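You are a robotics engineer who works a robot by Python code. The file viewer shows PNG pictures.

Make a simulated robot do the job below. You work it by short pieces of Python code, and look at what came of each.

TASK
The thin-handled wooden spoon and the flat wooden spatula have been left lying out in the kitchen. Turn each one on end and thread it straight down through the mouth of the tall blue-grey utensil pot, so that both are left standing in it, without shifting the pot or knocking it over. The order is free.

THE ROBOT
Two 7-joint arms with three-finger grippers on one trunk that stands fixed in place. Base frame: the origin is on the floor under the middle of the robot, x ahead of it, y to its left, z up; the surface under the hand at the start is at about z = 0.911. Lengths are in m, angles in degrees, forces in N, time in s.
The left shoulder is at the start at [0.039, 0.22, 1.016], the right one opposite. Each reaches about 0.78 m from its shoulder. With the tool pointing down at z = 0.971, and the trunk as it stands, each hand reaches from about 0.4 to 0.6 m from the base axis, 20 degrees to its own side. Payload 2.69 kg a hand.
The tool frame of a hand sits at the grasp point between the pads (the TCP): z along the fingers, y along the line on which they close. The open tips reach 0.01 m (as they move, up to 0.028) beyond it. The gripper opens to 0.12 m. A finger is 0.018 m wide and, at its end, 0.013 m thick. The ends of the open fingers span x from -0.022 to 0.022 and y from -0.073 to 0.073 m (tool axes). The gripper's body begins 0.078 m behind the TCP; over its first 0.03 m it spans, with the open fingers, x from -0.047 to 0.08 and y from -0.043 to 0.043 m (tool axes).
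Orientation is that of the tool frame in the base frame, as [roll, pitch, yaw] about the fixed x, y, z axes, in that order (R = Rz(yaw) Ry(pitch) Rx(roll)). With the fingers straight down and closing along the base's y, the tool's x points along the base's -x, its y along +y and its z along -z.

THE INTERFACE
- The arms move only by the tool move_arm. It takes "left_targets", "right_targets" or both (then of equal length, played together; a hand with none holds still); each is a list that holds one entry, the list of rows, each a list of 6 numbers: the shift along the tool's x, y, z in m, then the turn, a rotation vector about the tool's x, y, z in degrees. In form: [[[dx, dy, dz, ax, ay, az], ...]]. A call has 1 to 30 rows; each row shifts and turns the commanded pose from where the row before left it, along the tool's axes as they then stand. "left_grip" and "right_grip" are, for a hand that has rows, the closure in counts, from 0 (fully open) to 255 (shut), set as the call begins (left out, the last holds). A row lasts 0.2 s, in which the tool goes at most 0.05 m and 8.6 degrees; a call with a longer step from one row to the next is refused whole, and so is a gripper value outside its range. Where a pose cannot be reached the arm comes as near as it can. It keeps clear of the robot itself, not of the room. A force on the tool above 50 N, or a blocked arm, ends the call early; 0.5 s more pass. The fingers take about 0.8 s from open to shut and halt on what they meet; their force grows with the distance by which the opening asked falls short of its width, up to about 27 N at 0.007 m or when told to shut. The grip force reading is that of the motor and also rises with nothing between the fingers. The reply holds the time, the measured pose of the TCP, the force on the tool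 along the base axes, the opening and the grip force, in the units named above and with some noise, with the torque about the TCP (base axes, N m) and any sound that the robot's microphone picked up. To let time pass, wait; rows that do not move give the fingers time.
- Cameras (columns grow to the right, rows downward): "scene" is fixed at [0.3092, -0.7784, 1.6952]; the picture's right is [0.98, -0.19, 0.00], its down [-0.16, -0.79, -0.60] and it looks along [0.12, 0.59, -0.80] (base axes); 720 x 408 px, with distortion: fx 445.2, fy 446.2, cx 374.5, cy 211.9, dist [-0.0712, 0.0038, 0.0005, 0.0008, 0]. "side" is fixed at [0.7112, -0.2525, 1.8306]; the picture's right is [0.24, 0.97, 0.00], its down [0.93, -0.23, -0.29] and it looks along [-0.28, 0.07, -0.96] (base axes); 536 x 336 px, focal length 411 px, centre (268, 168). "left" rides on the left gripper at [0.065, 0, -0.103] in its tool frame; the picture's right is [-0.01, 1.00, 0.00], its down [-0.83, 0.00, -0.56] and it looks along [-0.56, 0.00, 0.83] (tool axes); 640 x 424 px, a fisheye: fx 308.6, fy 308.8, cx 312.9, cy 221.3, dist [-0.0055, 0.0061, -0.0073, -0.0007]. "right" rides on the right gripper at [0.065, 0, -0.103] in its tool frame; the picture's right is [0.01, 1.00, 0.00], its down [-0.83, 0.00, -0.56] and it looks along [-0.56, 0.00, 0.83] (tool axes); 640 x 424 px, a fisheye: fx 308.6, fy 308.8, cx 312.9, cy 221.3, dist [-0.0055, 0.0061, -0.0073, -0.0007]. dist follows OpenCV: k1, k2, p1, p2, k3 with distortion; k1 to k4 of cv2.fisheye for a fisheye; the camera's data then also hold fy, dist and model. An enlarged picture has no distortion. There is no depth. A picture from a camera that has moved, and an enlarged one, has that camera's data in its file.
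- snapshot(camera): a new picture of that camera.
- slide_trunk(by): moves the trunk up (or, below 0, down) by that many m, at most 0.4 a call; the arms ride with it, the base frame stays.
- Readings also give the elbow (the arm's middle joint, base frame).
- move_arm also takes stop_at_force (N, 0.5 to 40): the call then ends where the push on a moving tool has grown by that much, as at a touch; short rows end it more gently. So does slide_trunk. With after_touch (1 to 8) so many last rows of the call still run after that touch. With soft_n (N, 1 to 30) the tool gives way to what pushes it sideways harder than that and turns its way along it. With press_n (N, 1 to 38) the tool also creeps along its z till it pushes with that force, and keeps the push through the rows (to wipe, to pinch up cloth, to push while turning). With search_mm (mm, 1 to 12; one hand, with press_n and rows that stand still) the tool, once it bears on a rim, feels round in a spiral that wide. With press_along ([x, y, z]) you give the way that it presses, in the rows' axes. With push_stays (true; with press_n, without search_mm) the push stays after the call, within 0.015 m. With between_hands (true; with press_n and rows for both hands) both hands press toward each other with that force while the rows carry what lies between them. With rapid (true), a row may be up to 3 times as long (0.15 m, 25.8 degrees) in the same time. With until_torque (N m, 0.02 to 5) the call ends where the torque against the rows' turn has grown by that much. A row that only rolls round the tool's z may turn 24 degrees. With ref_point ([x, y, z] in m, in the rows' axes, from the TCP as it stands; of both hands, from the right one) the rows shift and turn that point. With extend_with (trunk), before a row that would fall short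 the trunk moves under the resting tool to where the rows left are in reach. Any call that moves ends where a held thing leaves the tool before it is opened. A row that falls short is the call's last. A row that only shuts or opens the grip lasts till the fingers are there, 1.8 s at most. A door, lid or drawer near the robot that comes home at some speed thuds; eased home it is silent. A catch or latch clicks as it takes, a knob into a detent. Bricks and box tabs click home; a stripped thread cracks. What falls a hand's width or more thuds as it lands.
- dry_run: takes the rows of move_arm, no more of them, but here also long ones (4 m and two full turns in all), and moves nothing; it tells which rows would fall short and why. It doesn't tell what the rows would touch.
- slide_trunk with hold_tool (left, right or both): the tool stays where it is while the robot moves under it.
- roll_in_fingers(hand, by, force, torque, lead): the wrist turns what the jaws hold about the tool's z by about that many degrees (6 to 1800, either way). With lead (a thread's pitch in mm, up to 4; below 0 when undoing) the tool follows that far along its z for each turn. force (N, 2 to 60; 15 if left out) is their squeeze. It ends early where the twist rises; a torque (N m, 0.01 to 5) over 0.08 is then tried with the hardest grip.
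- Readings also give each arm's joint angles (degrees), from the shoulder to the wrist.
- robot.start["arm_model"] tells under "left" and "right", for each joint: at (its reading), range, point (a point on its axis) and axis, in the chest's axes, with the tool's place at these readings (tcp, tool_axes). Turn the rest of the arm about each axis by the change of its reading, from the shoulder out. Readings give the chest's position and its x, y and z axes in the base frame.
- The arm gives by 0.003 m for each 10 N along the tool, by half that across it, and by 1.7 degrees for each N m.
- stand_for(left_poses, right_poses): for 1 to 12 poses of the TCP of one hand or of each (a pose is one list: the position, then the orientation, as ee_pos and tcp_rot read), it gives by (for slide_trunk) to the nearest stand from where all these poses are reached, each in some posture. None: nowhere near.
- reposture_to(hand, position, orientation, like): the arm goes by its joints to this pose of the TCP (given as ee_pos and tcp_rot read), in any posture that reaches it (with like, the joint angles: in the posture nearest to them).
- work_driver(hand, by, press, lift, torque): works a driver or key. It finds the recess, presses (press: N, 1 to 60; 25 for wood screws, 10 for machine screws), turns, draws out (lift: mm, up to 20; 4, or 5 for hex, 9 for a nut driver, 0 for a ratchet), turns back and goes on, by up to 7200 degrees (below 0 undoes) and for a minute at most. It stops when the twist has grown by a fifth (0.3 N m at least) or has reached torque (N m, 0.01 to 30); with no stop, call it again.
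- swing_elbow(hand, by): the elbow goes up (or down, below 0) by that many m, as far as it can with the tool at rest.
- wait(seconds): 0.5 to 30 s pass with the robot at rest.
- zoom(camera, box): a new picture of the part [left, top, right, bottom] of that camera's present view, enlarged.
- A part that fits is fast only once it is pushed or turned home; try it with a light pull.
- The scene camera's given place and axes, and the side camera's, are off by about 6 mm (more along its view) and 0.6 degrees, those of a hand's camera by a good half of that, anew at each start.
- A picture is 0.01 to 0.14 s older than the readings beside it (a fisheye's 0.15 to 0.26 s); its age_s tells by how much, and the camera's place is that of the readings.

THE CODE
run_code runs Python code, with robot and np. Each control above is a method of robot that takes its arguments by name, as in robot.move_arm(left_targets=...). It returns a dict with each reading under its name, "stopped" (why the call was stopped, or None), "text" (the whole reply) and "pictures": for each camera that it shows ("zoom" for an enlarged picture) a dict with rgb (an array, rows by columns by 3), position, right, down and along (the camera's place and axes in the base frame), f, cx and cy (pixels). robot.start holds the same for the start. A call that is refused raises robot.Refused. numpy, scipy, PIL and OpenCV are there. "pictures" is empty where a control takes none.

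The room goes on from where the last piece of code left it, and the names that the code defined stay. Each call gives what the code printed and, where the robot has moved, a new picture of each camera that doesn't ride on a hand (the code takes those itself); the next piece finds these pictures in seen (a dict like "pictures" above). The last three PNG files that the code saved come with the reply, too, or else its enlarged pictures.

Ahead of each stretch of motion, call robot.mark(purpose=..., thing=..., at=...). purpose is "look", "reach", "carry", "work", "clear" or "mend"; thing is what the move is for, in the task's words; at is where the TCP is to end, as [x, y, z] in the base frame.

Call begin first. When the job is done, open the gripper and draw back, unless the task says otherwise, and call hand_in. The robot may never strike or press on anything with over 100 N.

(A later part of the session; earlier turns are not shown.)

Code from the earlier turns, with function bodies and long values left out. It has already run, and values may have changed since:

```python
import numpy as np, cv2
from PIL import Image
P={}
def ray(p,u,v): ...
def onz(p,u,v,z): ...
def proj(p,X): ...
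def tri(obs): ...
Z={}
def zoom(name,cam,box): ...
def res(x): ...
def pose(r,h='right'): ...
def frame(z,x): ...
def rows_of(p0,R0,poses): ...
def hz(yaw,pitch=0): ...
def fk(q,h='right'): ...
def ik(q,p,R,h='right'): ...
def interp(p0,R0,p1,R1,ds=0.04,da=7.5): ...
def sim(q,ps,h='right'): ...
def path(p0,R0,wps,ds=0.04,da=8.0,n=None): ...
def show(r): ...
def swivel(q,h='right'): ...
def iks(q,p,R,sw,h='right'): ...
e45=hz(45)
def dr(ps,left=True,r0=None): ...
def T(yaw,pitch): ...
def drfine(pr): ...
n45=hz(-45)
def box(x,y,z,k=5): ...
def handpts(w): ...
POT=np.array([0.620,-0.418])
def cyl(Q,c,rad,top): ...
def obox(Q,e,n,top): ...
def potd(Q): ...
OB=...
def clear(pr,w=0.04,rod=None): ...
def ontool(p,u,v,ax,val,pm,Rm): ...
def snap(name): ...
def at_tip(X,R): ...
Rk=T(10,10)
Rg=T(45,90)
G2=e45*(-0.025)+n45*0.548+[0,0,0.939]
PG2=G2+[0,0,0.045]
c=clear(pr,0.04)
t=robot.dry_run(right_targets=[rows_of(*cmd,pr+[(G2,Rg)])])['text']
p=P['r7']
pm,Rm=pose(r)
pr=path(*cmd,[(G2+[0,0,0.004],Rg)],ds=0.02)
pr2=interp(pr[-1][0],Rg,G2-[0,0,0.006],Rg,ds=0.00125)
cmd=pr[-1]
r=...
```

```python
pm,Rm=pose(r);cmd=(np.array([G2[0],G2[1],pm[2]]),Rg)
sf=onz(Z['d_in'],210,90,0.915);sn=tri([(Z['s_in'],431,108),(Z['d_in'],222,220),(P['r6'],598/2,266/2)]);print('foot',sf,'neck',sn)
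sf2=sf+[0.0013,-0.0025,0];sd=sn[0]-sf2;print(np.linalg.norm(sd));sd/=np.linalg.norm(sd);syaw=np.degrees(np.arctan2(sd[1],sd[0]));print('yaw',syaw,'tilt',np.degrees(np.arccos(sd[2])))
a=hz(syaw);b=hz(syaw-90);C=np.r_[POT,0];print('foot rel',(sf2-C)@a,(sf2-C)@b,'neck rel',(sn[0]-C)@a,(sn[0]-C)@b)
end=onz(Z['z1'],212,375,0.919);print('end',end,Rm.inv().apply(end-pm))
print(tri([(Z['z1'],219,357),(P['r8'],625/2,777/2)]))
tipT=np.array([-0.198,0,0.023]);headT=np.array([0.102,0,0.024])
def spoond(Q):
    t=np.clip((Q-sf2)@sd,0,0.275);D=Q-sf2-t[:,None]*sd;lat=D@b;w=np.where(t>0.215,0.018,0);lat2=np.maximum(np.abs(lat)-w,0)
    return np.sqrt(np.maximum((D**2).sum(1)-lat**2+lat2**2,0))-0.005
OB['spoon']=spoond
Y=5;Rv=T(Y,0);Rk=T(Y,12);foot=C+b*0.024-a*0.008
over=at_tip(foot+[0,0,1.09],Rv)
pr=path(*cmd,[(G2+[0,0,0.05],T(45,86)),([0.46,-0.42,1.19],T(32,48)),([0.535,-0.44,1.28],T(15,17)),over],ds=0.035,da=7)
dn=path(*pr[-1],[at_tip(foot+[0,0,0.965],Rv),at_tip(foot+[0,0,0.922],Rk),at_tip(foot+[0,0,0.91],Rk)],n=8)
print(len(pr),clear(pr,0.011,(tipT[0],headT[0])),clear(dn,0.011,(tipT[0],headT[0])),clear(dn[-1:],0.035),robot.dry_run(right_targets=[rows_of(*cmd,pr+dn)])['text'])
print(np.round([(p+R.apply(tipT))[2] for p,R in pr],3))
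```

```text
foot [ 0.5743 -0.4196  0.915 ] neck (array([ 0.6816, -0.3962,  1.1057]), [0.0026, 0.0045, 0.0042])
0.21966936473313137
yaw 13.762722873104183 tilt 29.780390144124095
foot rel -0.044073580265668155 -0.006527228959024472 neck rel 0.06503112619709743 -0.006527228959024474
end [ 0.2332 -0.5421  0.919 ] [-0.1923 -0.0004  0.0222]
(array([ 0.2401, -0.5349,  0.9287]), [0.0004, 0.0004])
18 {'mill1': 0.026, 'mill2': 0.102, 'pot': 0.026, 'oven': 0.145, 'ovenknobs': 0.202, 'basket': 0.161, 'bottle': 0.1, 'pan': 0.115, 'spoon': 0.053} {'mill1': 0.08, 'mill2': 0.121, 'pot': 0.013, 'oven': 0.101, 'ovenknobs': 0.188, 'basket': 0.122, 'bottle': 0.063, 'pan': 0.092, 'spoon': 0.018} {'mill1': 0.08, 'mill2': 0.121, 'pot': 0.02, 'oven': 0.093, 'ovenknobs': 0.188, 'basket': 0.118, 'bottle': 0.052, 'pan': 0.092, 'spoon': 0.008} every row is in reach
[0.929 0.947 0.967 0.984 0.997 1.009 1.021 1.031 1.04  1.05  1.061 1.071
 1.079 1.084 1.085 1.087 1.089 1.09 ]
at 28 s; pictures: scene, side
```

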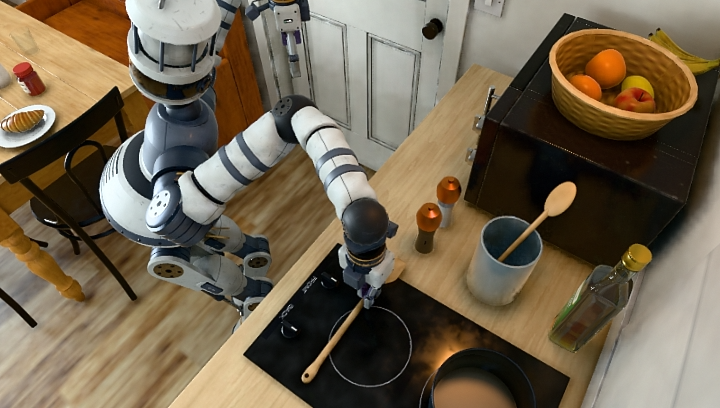

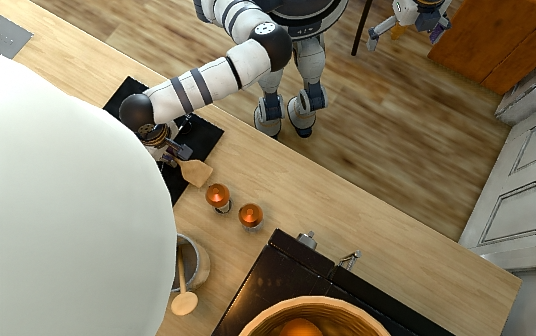

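```python
tipT=np.array([-0.196,0,0.022]);foot=C+b*0.022-a*0.008
over=at_tip(foot+[0,0,1.09],Rv)
pr=path(*cmd,[(G2+[0,0,0.075],T(45,82)),([0.455,-0.425,1.195],T(32,48)),([0.535,-0.44,1.28],T(15,17)),over],ds=0.035,da=7)
dn=path(*pr[-1],[at_tip(foot+[0,0,0.965],Rv),at_tip(foot+[0,0,0.922],Rk),at_tip(foot+[0,0,0.91],Rk)],n=8)
c=clear(pr,0.011,(tipT[0],headT[0]));t=robot.dry_run(right_targets=[rows_of(*cmd,pr+dn)])['text'];print(c,t)
if 'every row' in t and min(c.values())>0.02:
    robot.mark(purpose='carry',thing='flat wooden spatula',at=[float(x) for x in dn[-1][0]])
    r=robot.move_arm(right_targets=[rows_of(*cmd,pr)]);cmd=pr[-1];show(r);print(cmd[0],foot)
    snap('r9');zoom('z1','scene',[440,100,680,300]);print(proj(Z['z1'],foot+[0,0,1.09]))
```

```text
{'mill1': 0.032, 'mill2': 0.108, 'pot': 0.026, 'oven': 0.143, 'ovenknobs': 0.21, 'basket': 0.159, 'bottle': 0.101, 'pan': 0.115, 'spoon': 0.051} every row is in reach
stopped stopped in row 8 (right hand): the held thing left the tool; the commanded pose is now the measured one
time_s 30.0
right_ee_pos [0.4184, -0.4165, 1.1399]
right_tcp_rot [179.6, -29.1, 37.8]
right_force [-0.1, -0.6, -0.1]
right_wrist_torque [0.0, 0.01, -0.01]
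right_grip_width 0.0
right_grasp_force 22.7
right_joint angles [160.8, 0.4, -85.3, 64.3, 72.0, -112.2, 82.8]
right_elbow [0.2264, -0.2479, 1.2398]
left_ee_pos [0.2994, 0.1297, 1.1003]
chest position [0.0204, -0.0003, 1.024]
  > right joints allow a turn about the tool's z of: [90.0, -260.0]
  > stopped in row 8 (right hand): the held thing left the tool; the commanded pose is now the measured one
[ 0.5955 -0.4432  1.286 ] [ 0.6175 -0.4413  0.    ]
z1 (411, 720, 3) {'position': array([ 0.3092, -0.7784,  1.6952]), 'right': array([ 0.9808, -0.1948,  0.    ]), 'down': array([-0.1562, -0.7866, -0.5974]), 'along': array([ 0.1164,  0.586 , -0.8019]), 'f': 883.1, 'cx': -20.2, 'cy': 230.5, 'age_s': 0.046}
[[270.5903 289.7344]]
at 30 s; pictures: scene, side, a.png, z1.png
```

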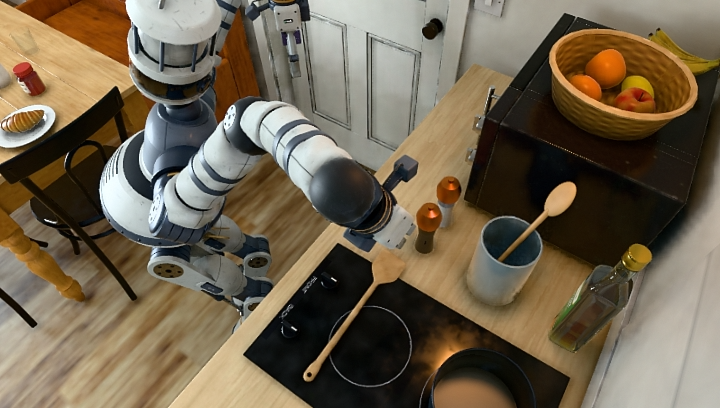

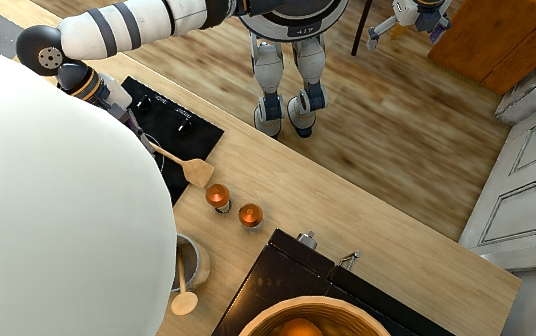

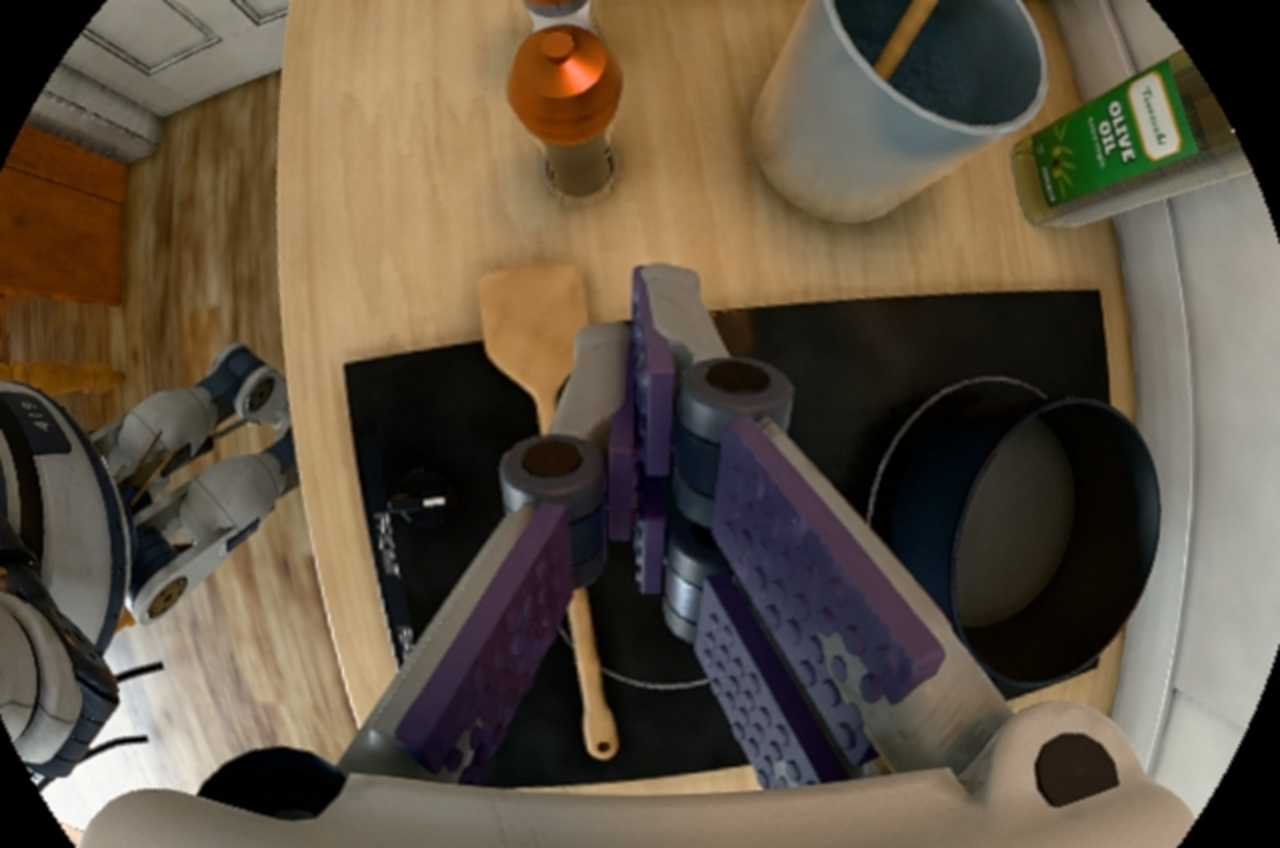

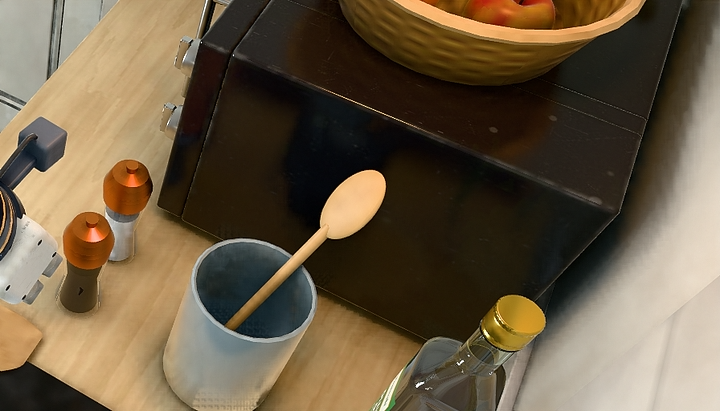

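```python
print(r['text'])
cmd=pose(r)
pL=robot.snapshot(camera='left')['pictures']['left'];P['l2']=pL
uv=proj(pL,np.array([[0.233,-0.542,0.92],[0.37,-0.405,0.92],[0.44,-0.33,0.92]]));print(uv)
Image.fromarray(pL['rgb']).save('b.png')
zoom('s_spat2','scene',[285,240,425,395]);
try: zoom('l_spat2','left',[max(0,int(uv[:,0].min()-15)),max(0,int(uv[:,1].min()-15)),int(uv[:,0].max()+20),int(uv[:,1].max()+20)])
except Exception as ex: print(ex)
```

```text
time_s: 30.0
left_ee_pos: [0.2994, 0.1297, 1.1003]
left_tcp_rot: [-179.9, 0.0, -179.9]
left_force: [0.0, 0.6, -0.1]
left_wrist_torque: [0.03, 0.0, -0.04]
left_grip_width: 0.12
left_grasp_force: 0.0
left_joint angles: [163.9, 33.8, 85.1, 97.9, -41.8, -107.3, 69.9]
left_elbow: [0.1948, 0.3598, 1.2194]
right_ee_pos: [0.4184, -0.4165, 1.1399]
right_tcp_rot: [179.6, -29.1, 37.8]
right_force: [-0.1, -0.6, -0.1]
right_wrist_torque: [0.0, 0.01, -0.01]
right_grip_width: 0.0
right_grasp_force: 22.7
right_joint angles: [160.8, 0.4, -85.3, 64.3, 72.0, -112.2, 82.8]
right_elbow: [0.2264, -0.2479, 1.2398]
right joints allow a turn about the tool's z of: [90.0, -260.0]
trunk travel left (down, up): [-0.383, 0.055]
chest position: [0.0204, -0.0003, 1.024]
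chest axes: [[0.9349, -0.0001, -0.3549], [0.0, 1.0, -0.0001], [0.3549, 0.0001, 0.9349]]
stopped in row 8 (right hand): the held thing left the tool; the commanded pose is now the measured one
[[-51.2485 136.015 ]
 [ -5.7998 195.0902]
 [ 30.2499 229.884 ]]
s_spat2 (411, 720, 3) {'position': array([ 0.3092, -0.7784,  1.6952]), 'right': array([ 0.9808, -0.1948,  0.    ]), 'down': array([-0.1562, -0.7866, -0.5974]), 'along': array([ 0.1164,  0.586 , -0.8019]), 'f': 1163.4, 'cx': 412.1, 'cy': -73.3, 'age_s': 0.046}
l_spat2 (640, 640, 3) {'position': array([0.2348, 0.1316, 1.2017]), 'right': array([ 0.0033,  1.    , -0.0021]), 'down': array([ 0.8301, -0.0016,  0.5577]), 'along': array([ 0.5577, -0.0036, -0.8301]), 'f': 899.8, 'cx': 1634.0, 'cy': 508.8, 'age_s': 0.211}
at 30 s; pictures: b.png, s_spat2.png, l_spat2.png
```

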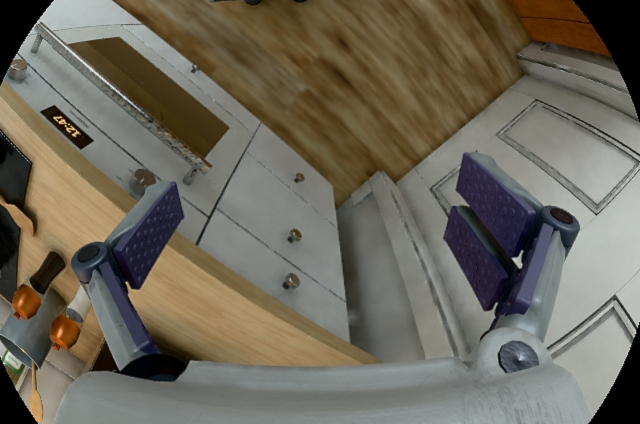

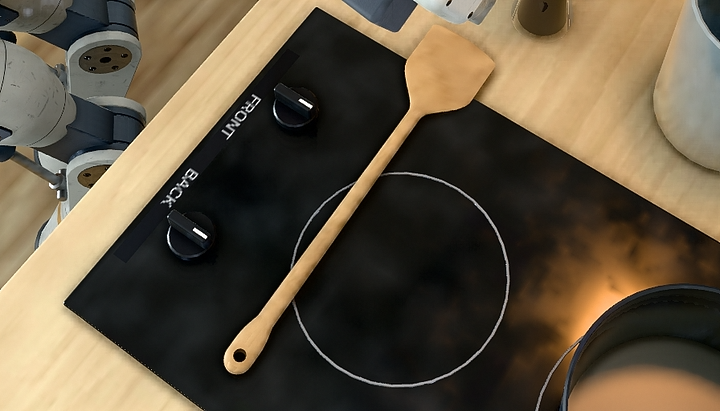

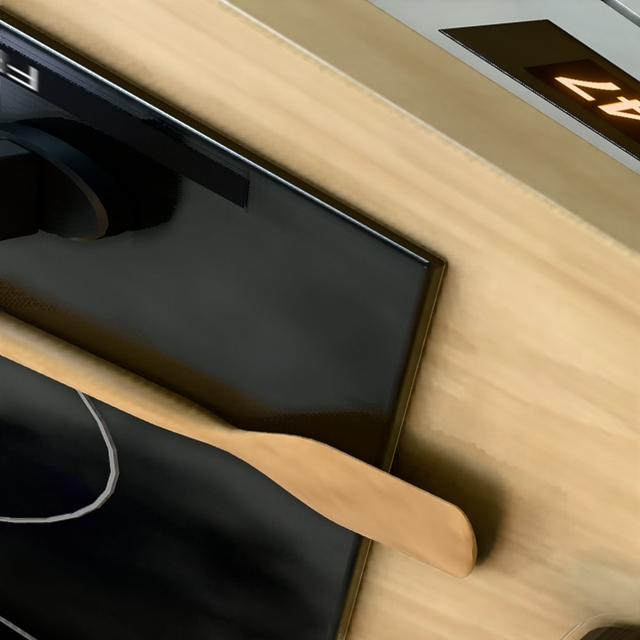

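```python
from scipy.ndimage import map_coordinates
def edges(p,E,n0=0.547,z0=0.918):
    o=np.array(p['position']);c=e45*E+n45*n0+[0,0,z0];v=c-o;v-=e45*(v@e45);dist=np.linalg.norm(v);v/=dist;u=np.cross(v,e45);u*=np.sign(u@n45)
    s=np.linspace(-0.02,0.02,401);uv=proj(p,c+s[:,None]*u);im=p['rgb'].astype(float)
    val=map_coordinates(im[...,0],[uv[:,1],uv[:,0]],order=1);bl=map_coordinates(im[...,2],[uv[:,1],uv[:,0]],order=1)
    m=(val>115)&(val-bl>25)
    if not m.any(): return None
    lo,hi=s[m][0],s[m][-1];return dict(w=hi-lo,c=(hi+lo)/2,u=np.array([u@n45,u[2]]))
for E in np.arange(0.01,-0.2,-0.015):
    A=edges(Z['s_spat2'],E);B=edges(Z['l_spat2'],E);s=f"{E:.3f} top w {A['w']*1000:.1f} c {A['c']*1000:.1f}"
    if B:
        ctr=np.linalg.solve(np.array([A['u'],B['u']]),[A['c'],B['c']]);wt=np.linalg.solve(np.array([A['u']**2,B['u']**2]),[A['w']**2,B['w']**2])
        s+=f" side w {B['w']*1000:.1f} centre n {0.547+ctr[0]:.4f} z {0.918+ctr[1]:.4f} w,t {np.sqrt(np.abs(wt))*1000}"
    A0=edges(Z['s_spat'],E);B0=edges(Z['r_spat'],E);ctr=np.linalg.solve(np.array([A0['u'],B0['u']]),[A0['c'],B0['c']]);s+=f" | before z {0.918+ctr[1]:.4f}"
    L0=edges(P['left'],E)
    if L0: s+=f" Lw {L0['w']*1000:.1f}"
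    print(s)
Image.fromarray(P['left']['rgb'][120:270,0:150]).resize((900,900),Image.LANCZOS).save('b.png')
zoom('s_h','scene',[295,315,360,390]);zoom('r_h','right',[270,290,330,385]);
```

```text
0.010 top w 13.4 c -2.5 side w 8.0 centre n 0.5446 z 0.9188 w,t [13.8837  4.2285] | before z 0.9181 Lw 15.3
-0.005 top w 10.3 c -1.9 side w 8.3 centre n 0.5456 z 0.9201 w,t [10.5042  7.3514] | before z 0.9081 Lw 6.9
-0.020 top w 10.2 c -1.8 side w 9.1 centre n 0.5456 z 0.9198 w,t [10.3182  8.6219] | before z 0.9196 Lw 6.2
-0.035 top w 10.5 c -1.5 side w 9.3 centre n 0.5459 z 0.9198 w,t [10.6284  8.7754] | before z 0.9185 Lw 7.9
-0.050 top w 10.4 c -1.5 side w 0.8 centre n 0.5448 z 0.9157 w,t [10.9745  6.5016] | before z 0.9181 Lw 8.3
-0.065 top w 11.1 c -1.1 | before z 0.9188 Lw 8.1
-0.080 top w 11.1 c -1.0 | before z 0.9183 Lw 9.3
-0.095 top w 10.7 c -1.0 | before z 0.9183 Lw 8.9
-0.110 top w 11.2 c -0.6 | before z 0.9181 Lw 8.4
-0.125 top w 11.7 c -0.3 | before z 0.9183 Lw 8.0
-0.140 top w 11.9 c -0.2 | before z 0.9190 Lw 8.5
-0.155 top w 12.0 c 0.1 | before z 0.9178 Lw 9.9
-0.170 top w 12.2 c 0.3 | before z 0.9177 Lw 0.3
-0.185 top w 16.5 c 0.6 | before z 0.9174
-0.200 top w 19.1 c 0.7 | before z 0.9175
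s_h (411, 720, 3) {'position': array([ 0.3092, -0.7784,  1.6952]), 'right': array([ 0.9808, -0.1948,  0.    ]), 'down': array([-0.1562, -0.7866, -0.5974]), 'along': array([ 0.1164,  0.586 , -0.8019]), 'f': 2381.7, 'cx': 614.9, 'cy': -552.2, 'age_s': 0.046}
r_h (640, 640, 3) {'position': array([ 0.4223, -0.4113,  1.2632]), 'right': array([ 0.6128, -0.7902,  0.0084]), 'down': array([-0.7881, -0.6102,  0.0812]), 'along': array([-0.059 , -0.0565, -0.9966]), 'f': 1753.3, 'cx': 402.1, 'cy': -397.3, 'age_s': 0.186}
at 30 s; pictures: b.png, s_h.png, r_h.png
```

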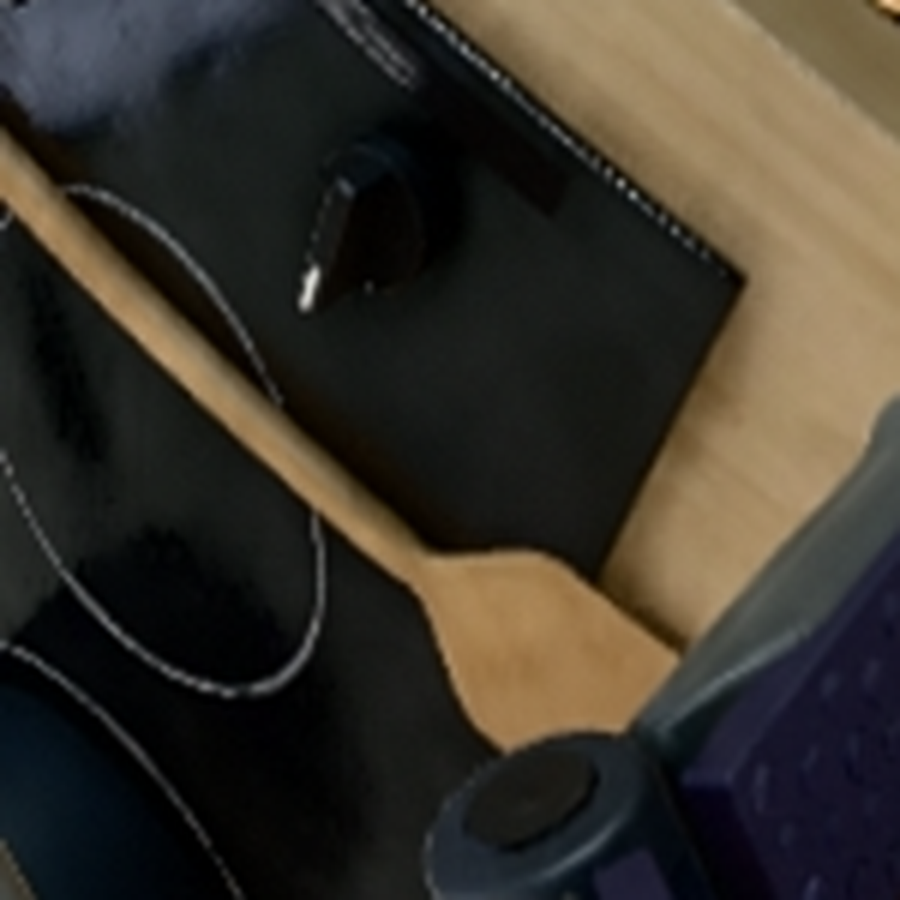

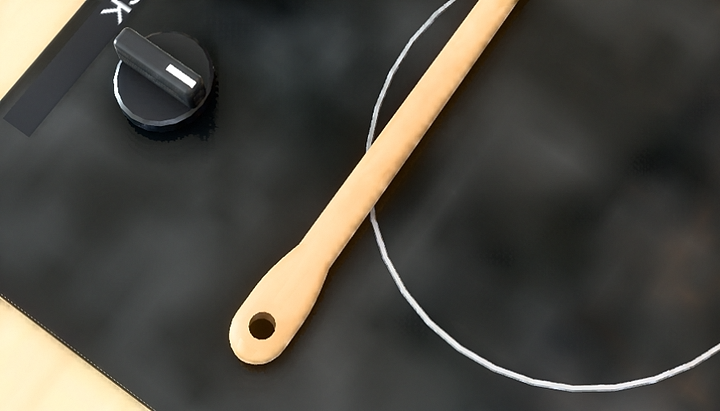

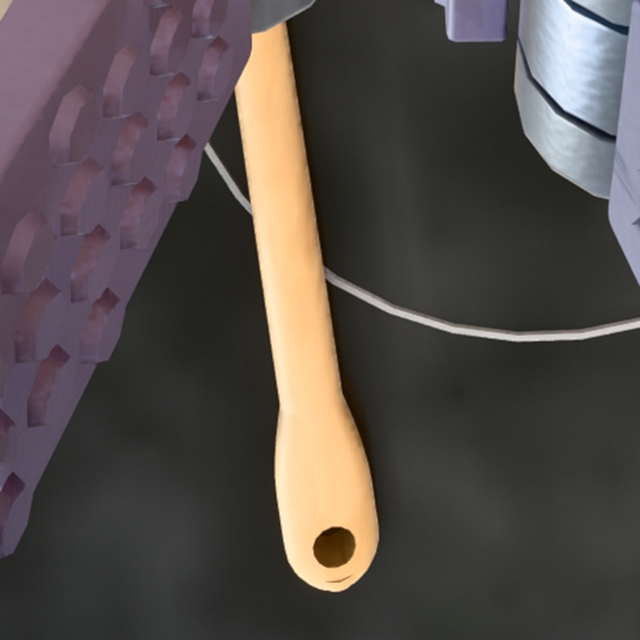

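```python
sh=[(edges(Z['s_spat2'],E)['c']-edges(Z['s_spat'],E)['c']) for E in (-0.03,-0.16)];print(sh)
Rg=T(45.6,90);G2=e45*(-0.03)+n45*(0.548+sh[0])+[0,0,0.939]
pr=path(*cmd,[(G2+[0.006,0,0.075],T(44.5,86)),(G2+[0,0,0.02],Rg)],ds=0.04,da=7)
c=clear(pr,0.03);t=robot.dry_run(right_targets=[rows_of(*cmd,pr+[(G2,Rg)])])['text'];print(len(pr),c,t)
if 'every row' in t and min(c.values())>0.02:
    robot.mark(purpose='mend',thing='flat wooden spatula',at=[float(x) for x in G2])
    r=robot.move_arm(right_targets=[rows_of(*cmd,pr)],right_grip=205);cmd=pr[-1];show(r);print(cmd[0])
    p=snap('r10');pm,Rm=pose(r);print('tcp n',pm@n45)
    for E in (-0.005,-0.03,-0.06,-0.12):
        A=edges(p,E,0.55,0.916);print(E,A['w'],0.55+A['c']-0.003)
```

```text
[np.float64(-0.0026500000000000004), np.float64(-0.0006500000000000004)]
8 {'mill1': 0.048, 'mill2': 0.126, 'pot': 0.124, 'oven': 0.209, 'ovenknobs': 0.243, 'basket': 0.239, 'bottle': 0.246, 'pan': 0.126, 'spoon': 0.168} every row is in reach
stopped None
time_s 32.0
right_ee_pos [0.3647, -0.4055, 0.9586]
right_tcp_rot [180.0, 0.0, 45.6]
right_force [-1.2, -0.1, 0.1]
right_wrist_torque [0.0, -0.01, 0.03]
right_grip_width 0.0239
right_grasp_force 0.1
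right_joint angles [141.4, -19.7, -85.2, 98.6, 60.7, -91.5, 56.5]
right_elbow [0.2851, -0.1458, 1.1588]
left_ee_pos [0.2993, 0.1297, 1.1006]
chest position [0.0204, -0.0003, 1.0239]
  > right joints allow a turn about the tool's z of: [120.0, -250.0]
[ 0.3644 -0.4068  0.959 ]
tcp n 0.5446136428698789
-0.005 0.007600000000000001 0.5448000000000001
-0.03 0.0010000000000000009 0.5415000000000001
-0.06 0.0081 0.54425
-0.12 0.011700000000000002 0.54605
at 32 s; pictures: scene, side, a.png
```

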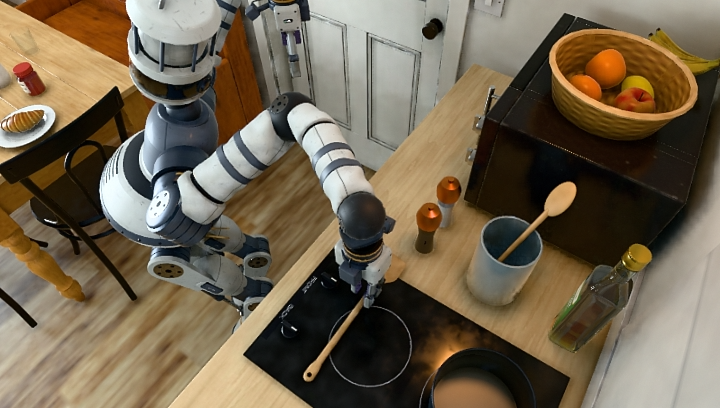

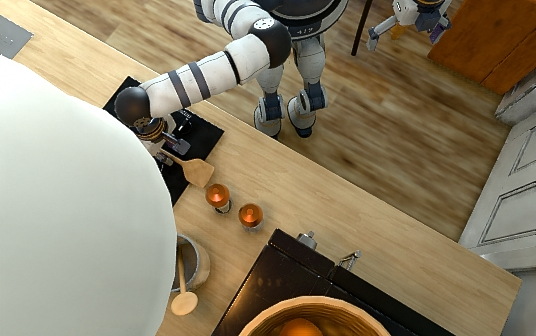

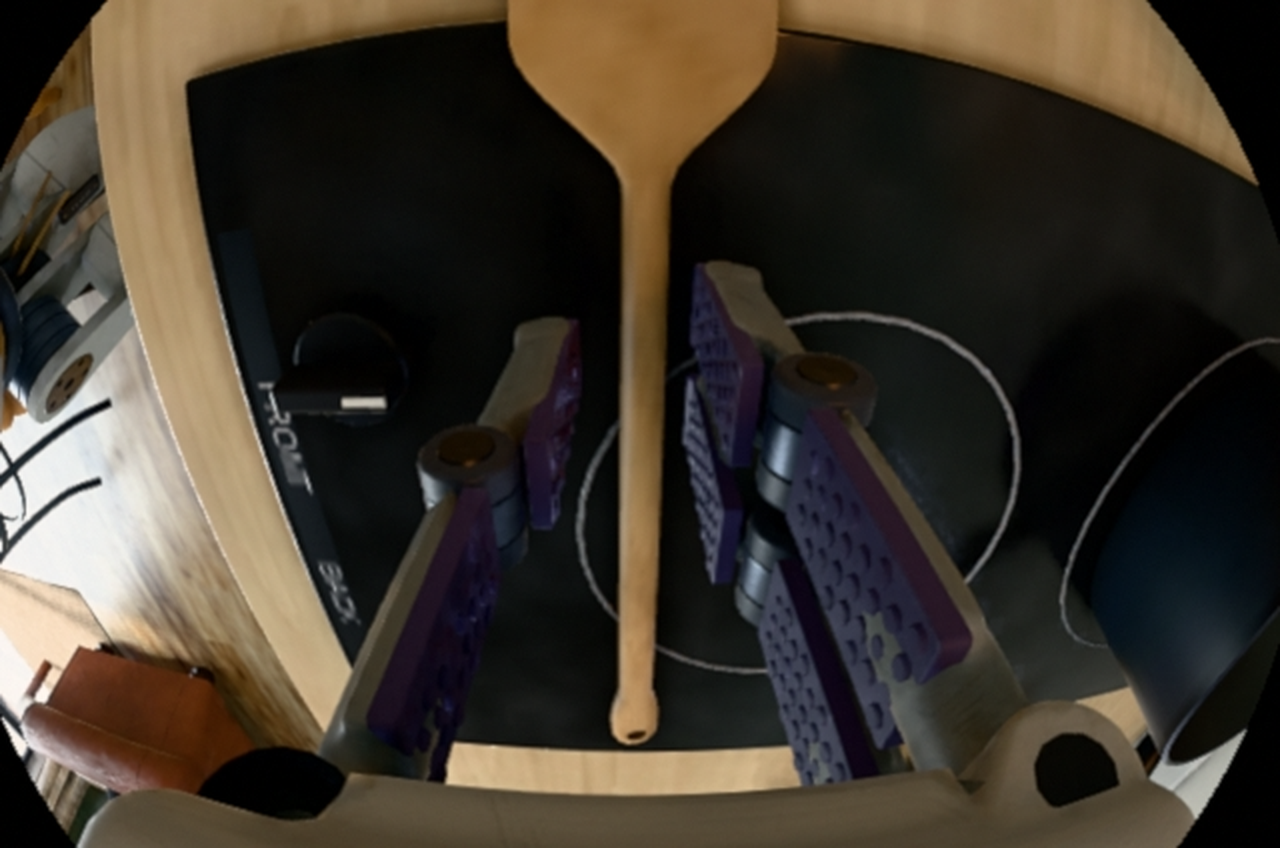

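```python
rows=[[0,0.001,0.005,0,0,0],[0,0.0007,0.005,0,0,0],[0,0,0.004,0,0,0],[0,0,0.002,0,0,0]]+[[0,0,0.001,0,0,0]]*9
robot.mark(purpose='mend',thing='flat wooden spatula',at=[float(x) for x in G2])
r=robot.move_arm(right_targets=[rows],stop_at_force=4);show(r)
snap('r11');zoom('z1','scene',[340,265,410,325]);
```

```text
stopped stopped in row 12 (right hand): the force on the tool changed by as much as was asked; the commanded pose now lies on the row's line, as far along as the tool got
time_s 34.9
right_ee_pos [0.3664, -0.4084, 0.9399]
right_tcp_rot [180.0, 0.0, 45.6]
right_force [-0.3, 0.7, -0.4]
right_wrist_torque [0.01, 0.01, 0.01]
right_grip_width 0.0239
right_grasp_force 0.0
right_joint angles [140.0, -19.6, -83.4, 100.2, 62.4, -88.9, 55.9]
right_elbow [0.2888, -0.1484, 1.152]
left_ee_pos [0.2993, 0.1296, 1.1005]
chest position [0.0204, -0.0004, 1.0238]
  > right joints allow a turn about the tool's z of: [120.0, -250.0]
  > stopped in row 12 (right hand): the force on the tool changed by as much as was asked; the commanded pose now lies on the row's line, as far along as the tool got
z1 (411, 720, 3) {'position': array([ 0.3092, -0.7784,  1.6952]), 'right': array([ 0.9808, -0.1948,  0.    ]), 'down': array([-0.1562, -0.7866, -0.5974]), 'along': array([ 0.1164,  0.586 , -0.8019]), 'f': 3037.1, 'cx': 356.8, 'cy': -362.0, 'age_s': 0.038}
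at 35 s; pictures: scene, side, a.png, z1.png
```

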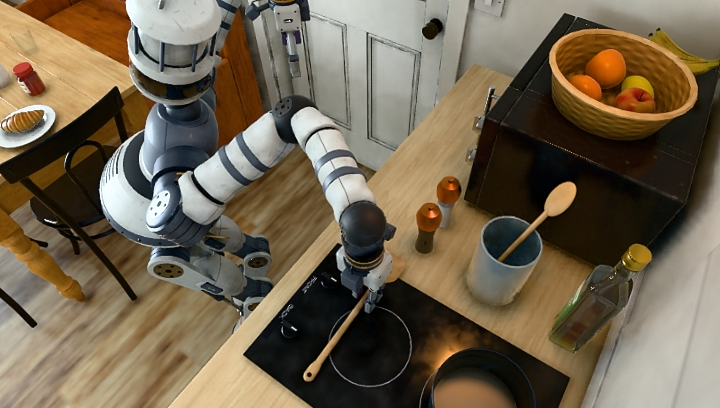

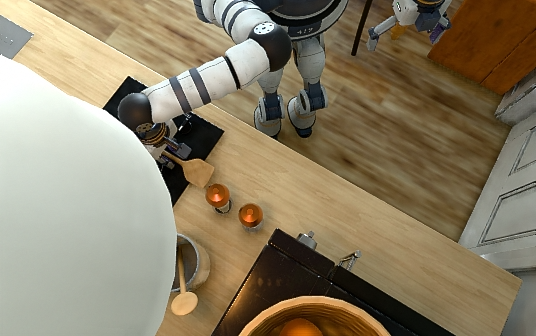

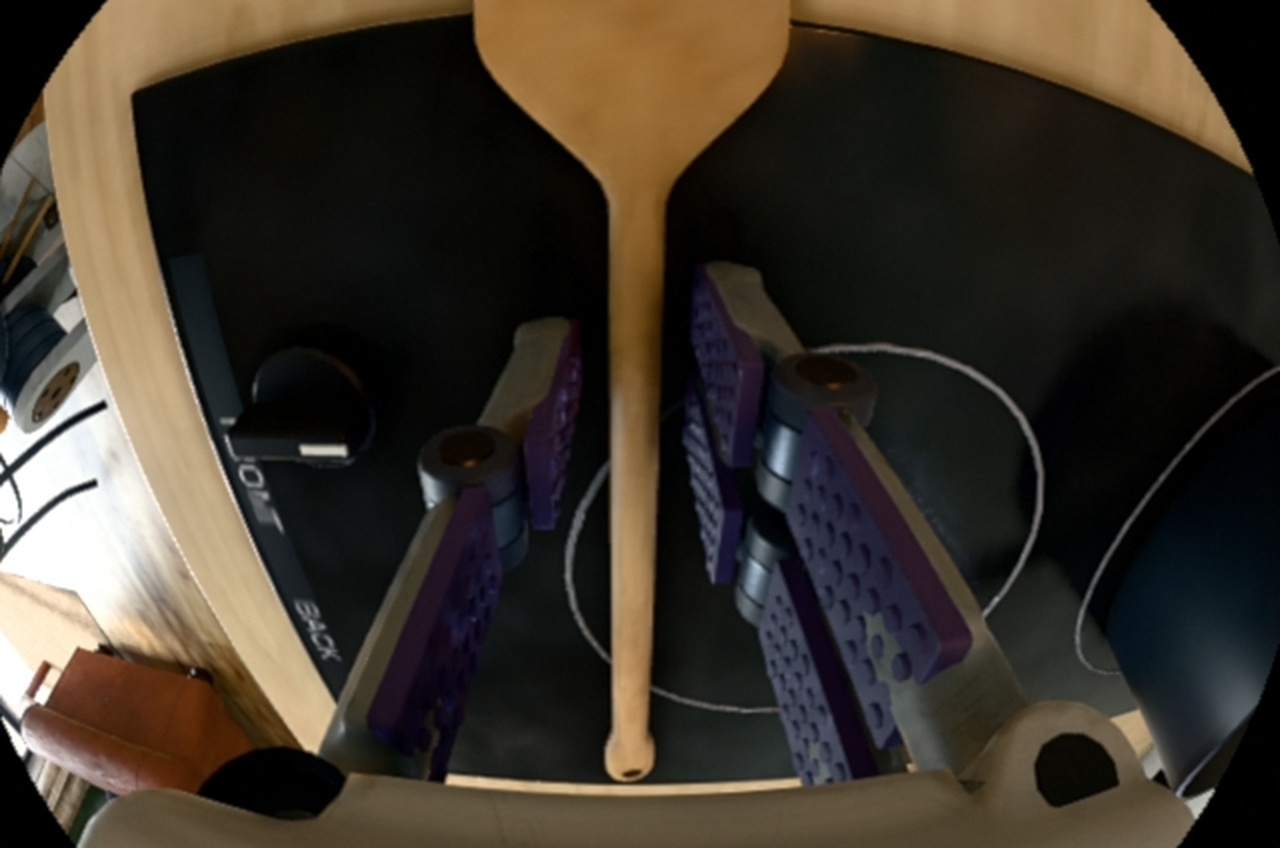

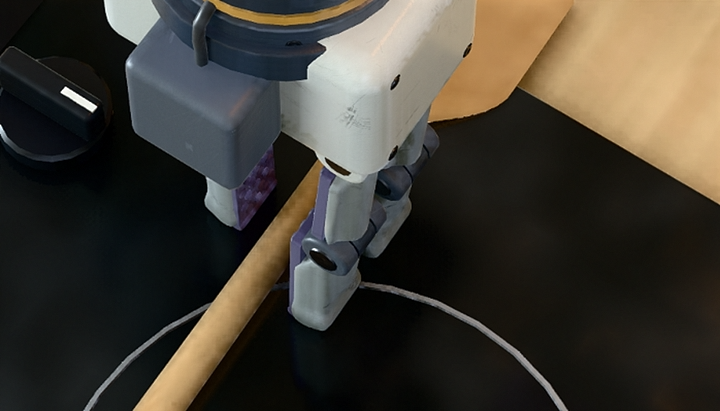

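```python
z6=[0,0,0,0,0,0]
r=robot.move_arm(right_targets=[[[0,0,0.0007,0,0,0],[0,0,0.0006,0,0,0],z6,z6,z6,z6]],right_grip=255);show(r)
snap('r12');zoom('z1','scene',[340,265,410,325]);
```

```text
stopped None
time_s 36.6
right_ee_pos [0.3663, -0.4083, 0.9396]
right_tcp_rot [179.9, 0.0, 45.6]
right_force [-0.5, -0.6, 2.7]
right_wrist_torque [0.03, -0.02, 0.01]
right_grip_width 0.0111
right_grasp_force 26.5
right_joint angles [140.0, -19.7, -83.4, 100.2, 62.4, -88.8, 55.8]
right_elbow [0.2888, -0.1484, 1.152]
left_ee_pos [0.2993, 0.1297, 1.1004]
chest position [0.0203, -0.0003, 1.0239]
  > right joints allow a turn about the tool's z of: [120.0, -250.0]
z1 (411, 720, 3) {'position': array([ 0.3092, -0.7784,  1.6952]), 'right': array([ 0.9808, -0.1948,  0.    ]), 'down': array([-0.1562, -0.7866, -0.5974]), 'along': array([ 0.1164,  0.586 , -0.8019]), 'f': 3037.1, 'cx': 356.8, 'cy': -362.0, 'age_s': 0.026}
at 37 s; pictures: scene, side, a.png, z1.png
```

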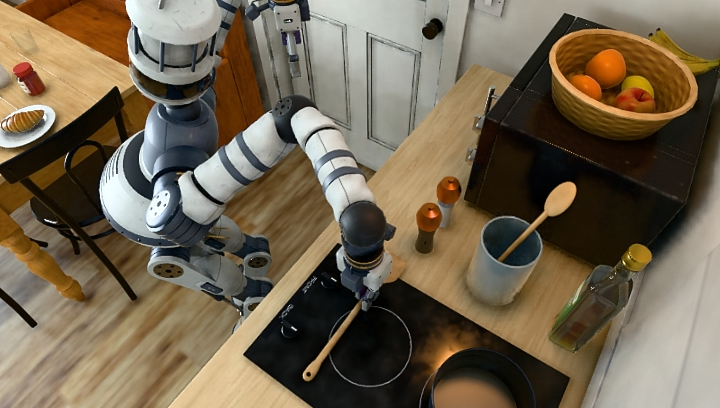

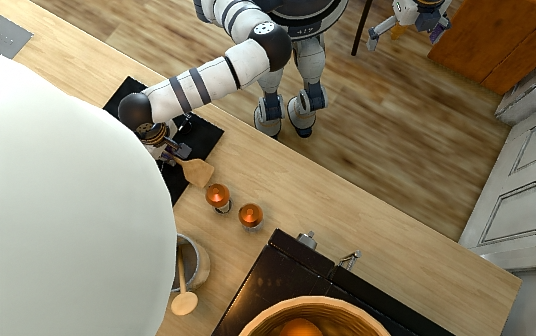

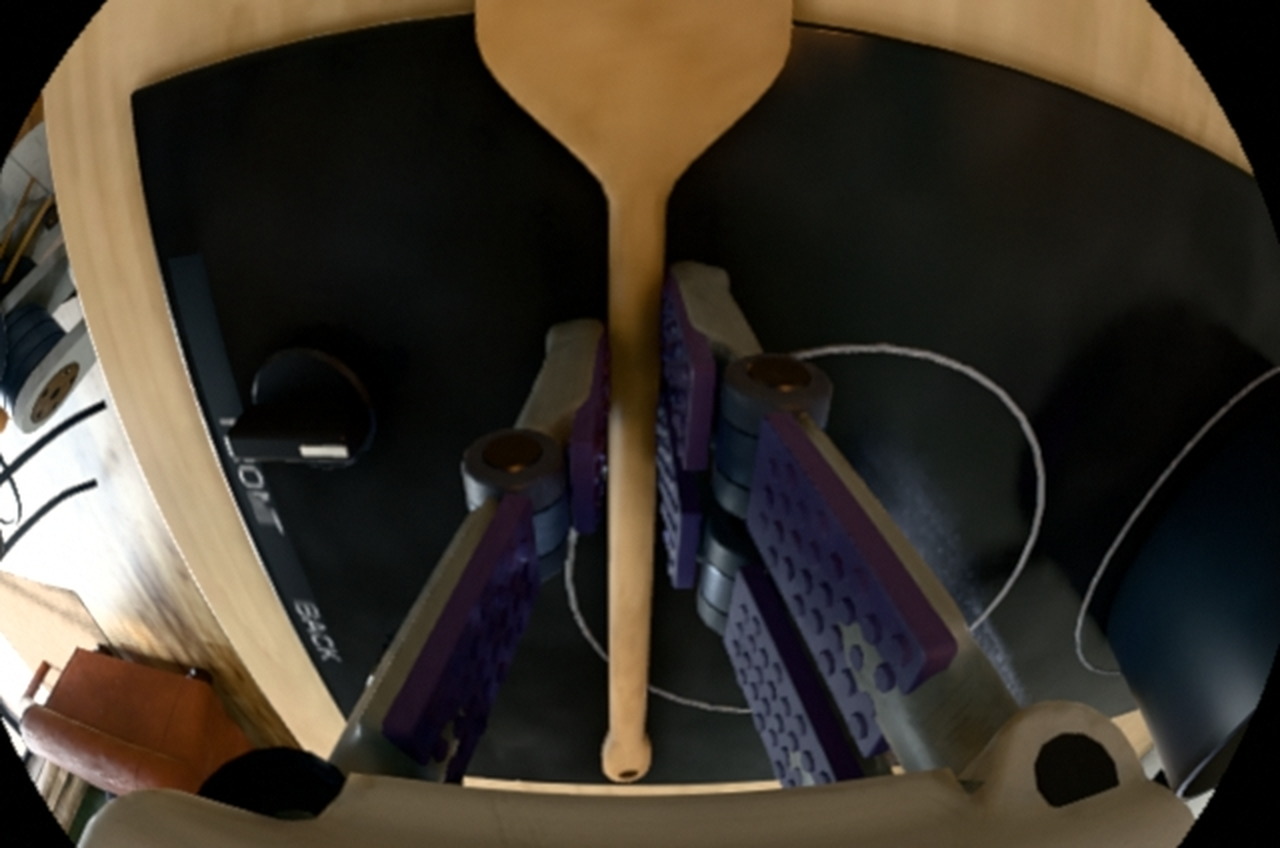

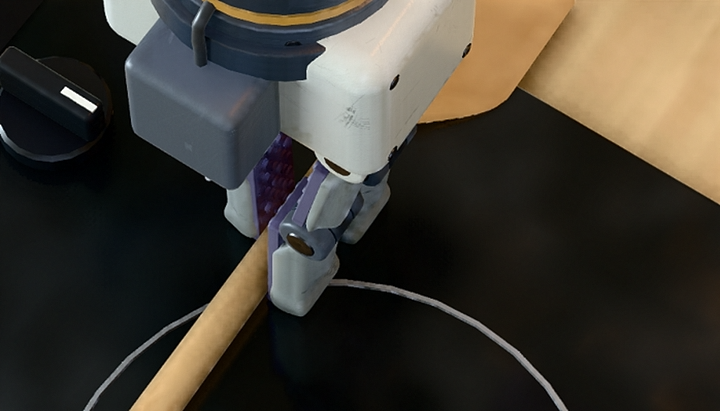

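```python
zoom('h0','right',[230,0,400,400]);
pm,Rm=pose(r);G2=pm.copy()
robot.mark(purpose='carry',thing='flat wooden spatula',at=[float(x) for x in dn[-1][0]])
r=robot.move_arm(right_targets=[[[0,0,-d,0,0,0] for d in (0.002,0.003,0.004,0.005,0.005,0.003)]]);show(r)
snap('r13');zoom('h1','right',[230,0,400,400]);
Image.fromarray(np.hstack([Z['h0']['rgb'],Z['h1']['rgb']])).save('b.png')
```

```text
h0 (640, 640, 3) {'position': array([ 0.4105, -0.3602,  1.0432]), 'right': array([ 0.717 , -0.697 ,  0.0016]), 'down': array([-0.5795, -0.5949,  0.5571]), 'along': array([-0.3874, -0.4005, -0.8305]), 'f': 404.4, 'cx': 316.1, 'cy': 366.4, 'age_s': 0.2}
stopped None
time_s 38.3
right_ee_pos [0.3658, -0.4071, 0.9599]
right_tcp_rot [179.9, 0.0, 45.6]
right_force [-0.1, 0.6, 0.1]
right_wrist_torque [-0.01, -0.04, 0.03]
right_grip_width 0.0111
right_grasp_force 27.5
right_joint angles [142.1, -19.3, -84.3, 98.0, 60.2, -91.0, 57.0]
right_elbow [0.2832, -0.1491, 1.1612]
left_ee_pos [0.2994, 0.1295, 1.1005]
chest position [0.0204, -0.0004, 1.0238]
  > right joints allow a turn about the tool's z of: [120.0, -250.0]
h1 (640, 640, 3) {'position': array([ 0.4108, -0.3599,  1.0629]), 'right': array([ 0.7174, -0.6967,  0.0003]), 'down': array([-0.5795, -0.5966,  0.5552]), 'along': array([-0.3866, -0.3984, -0.8317]), 'f': 404.4, 'cx': 316.1, 'cy': 366.4, 'age_s': 0.188}
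at 38 s; pictures: scene, side, a.png, h1.png, b.png
```

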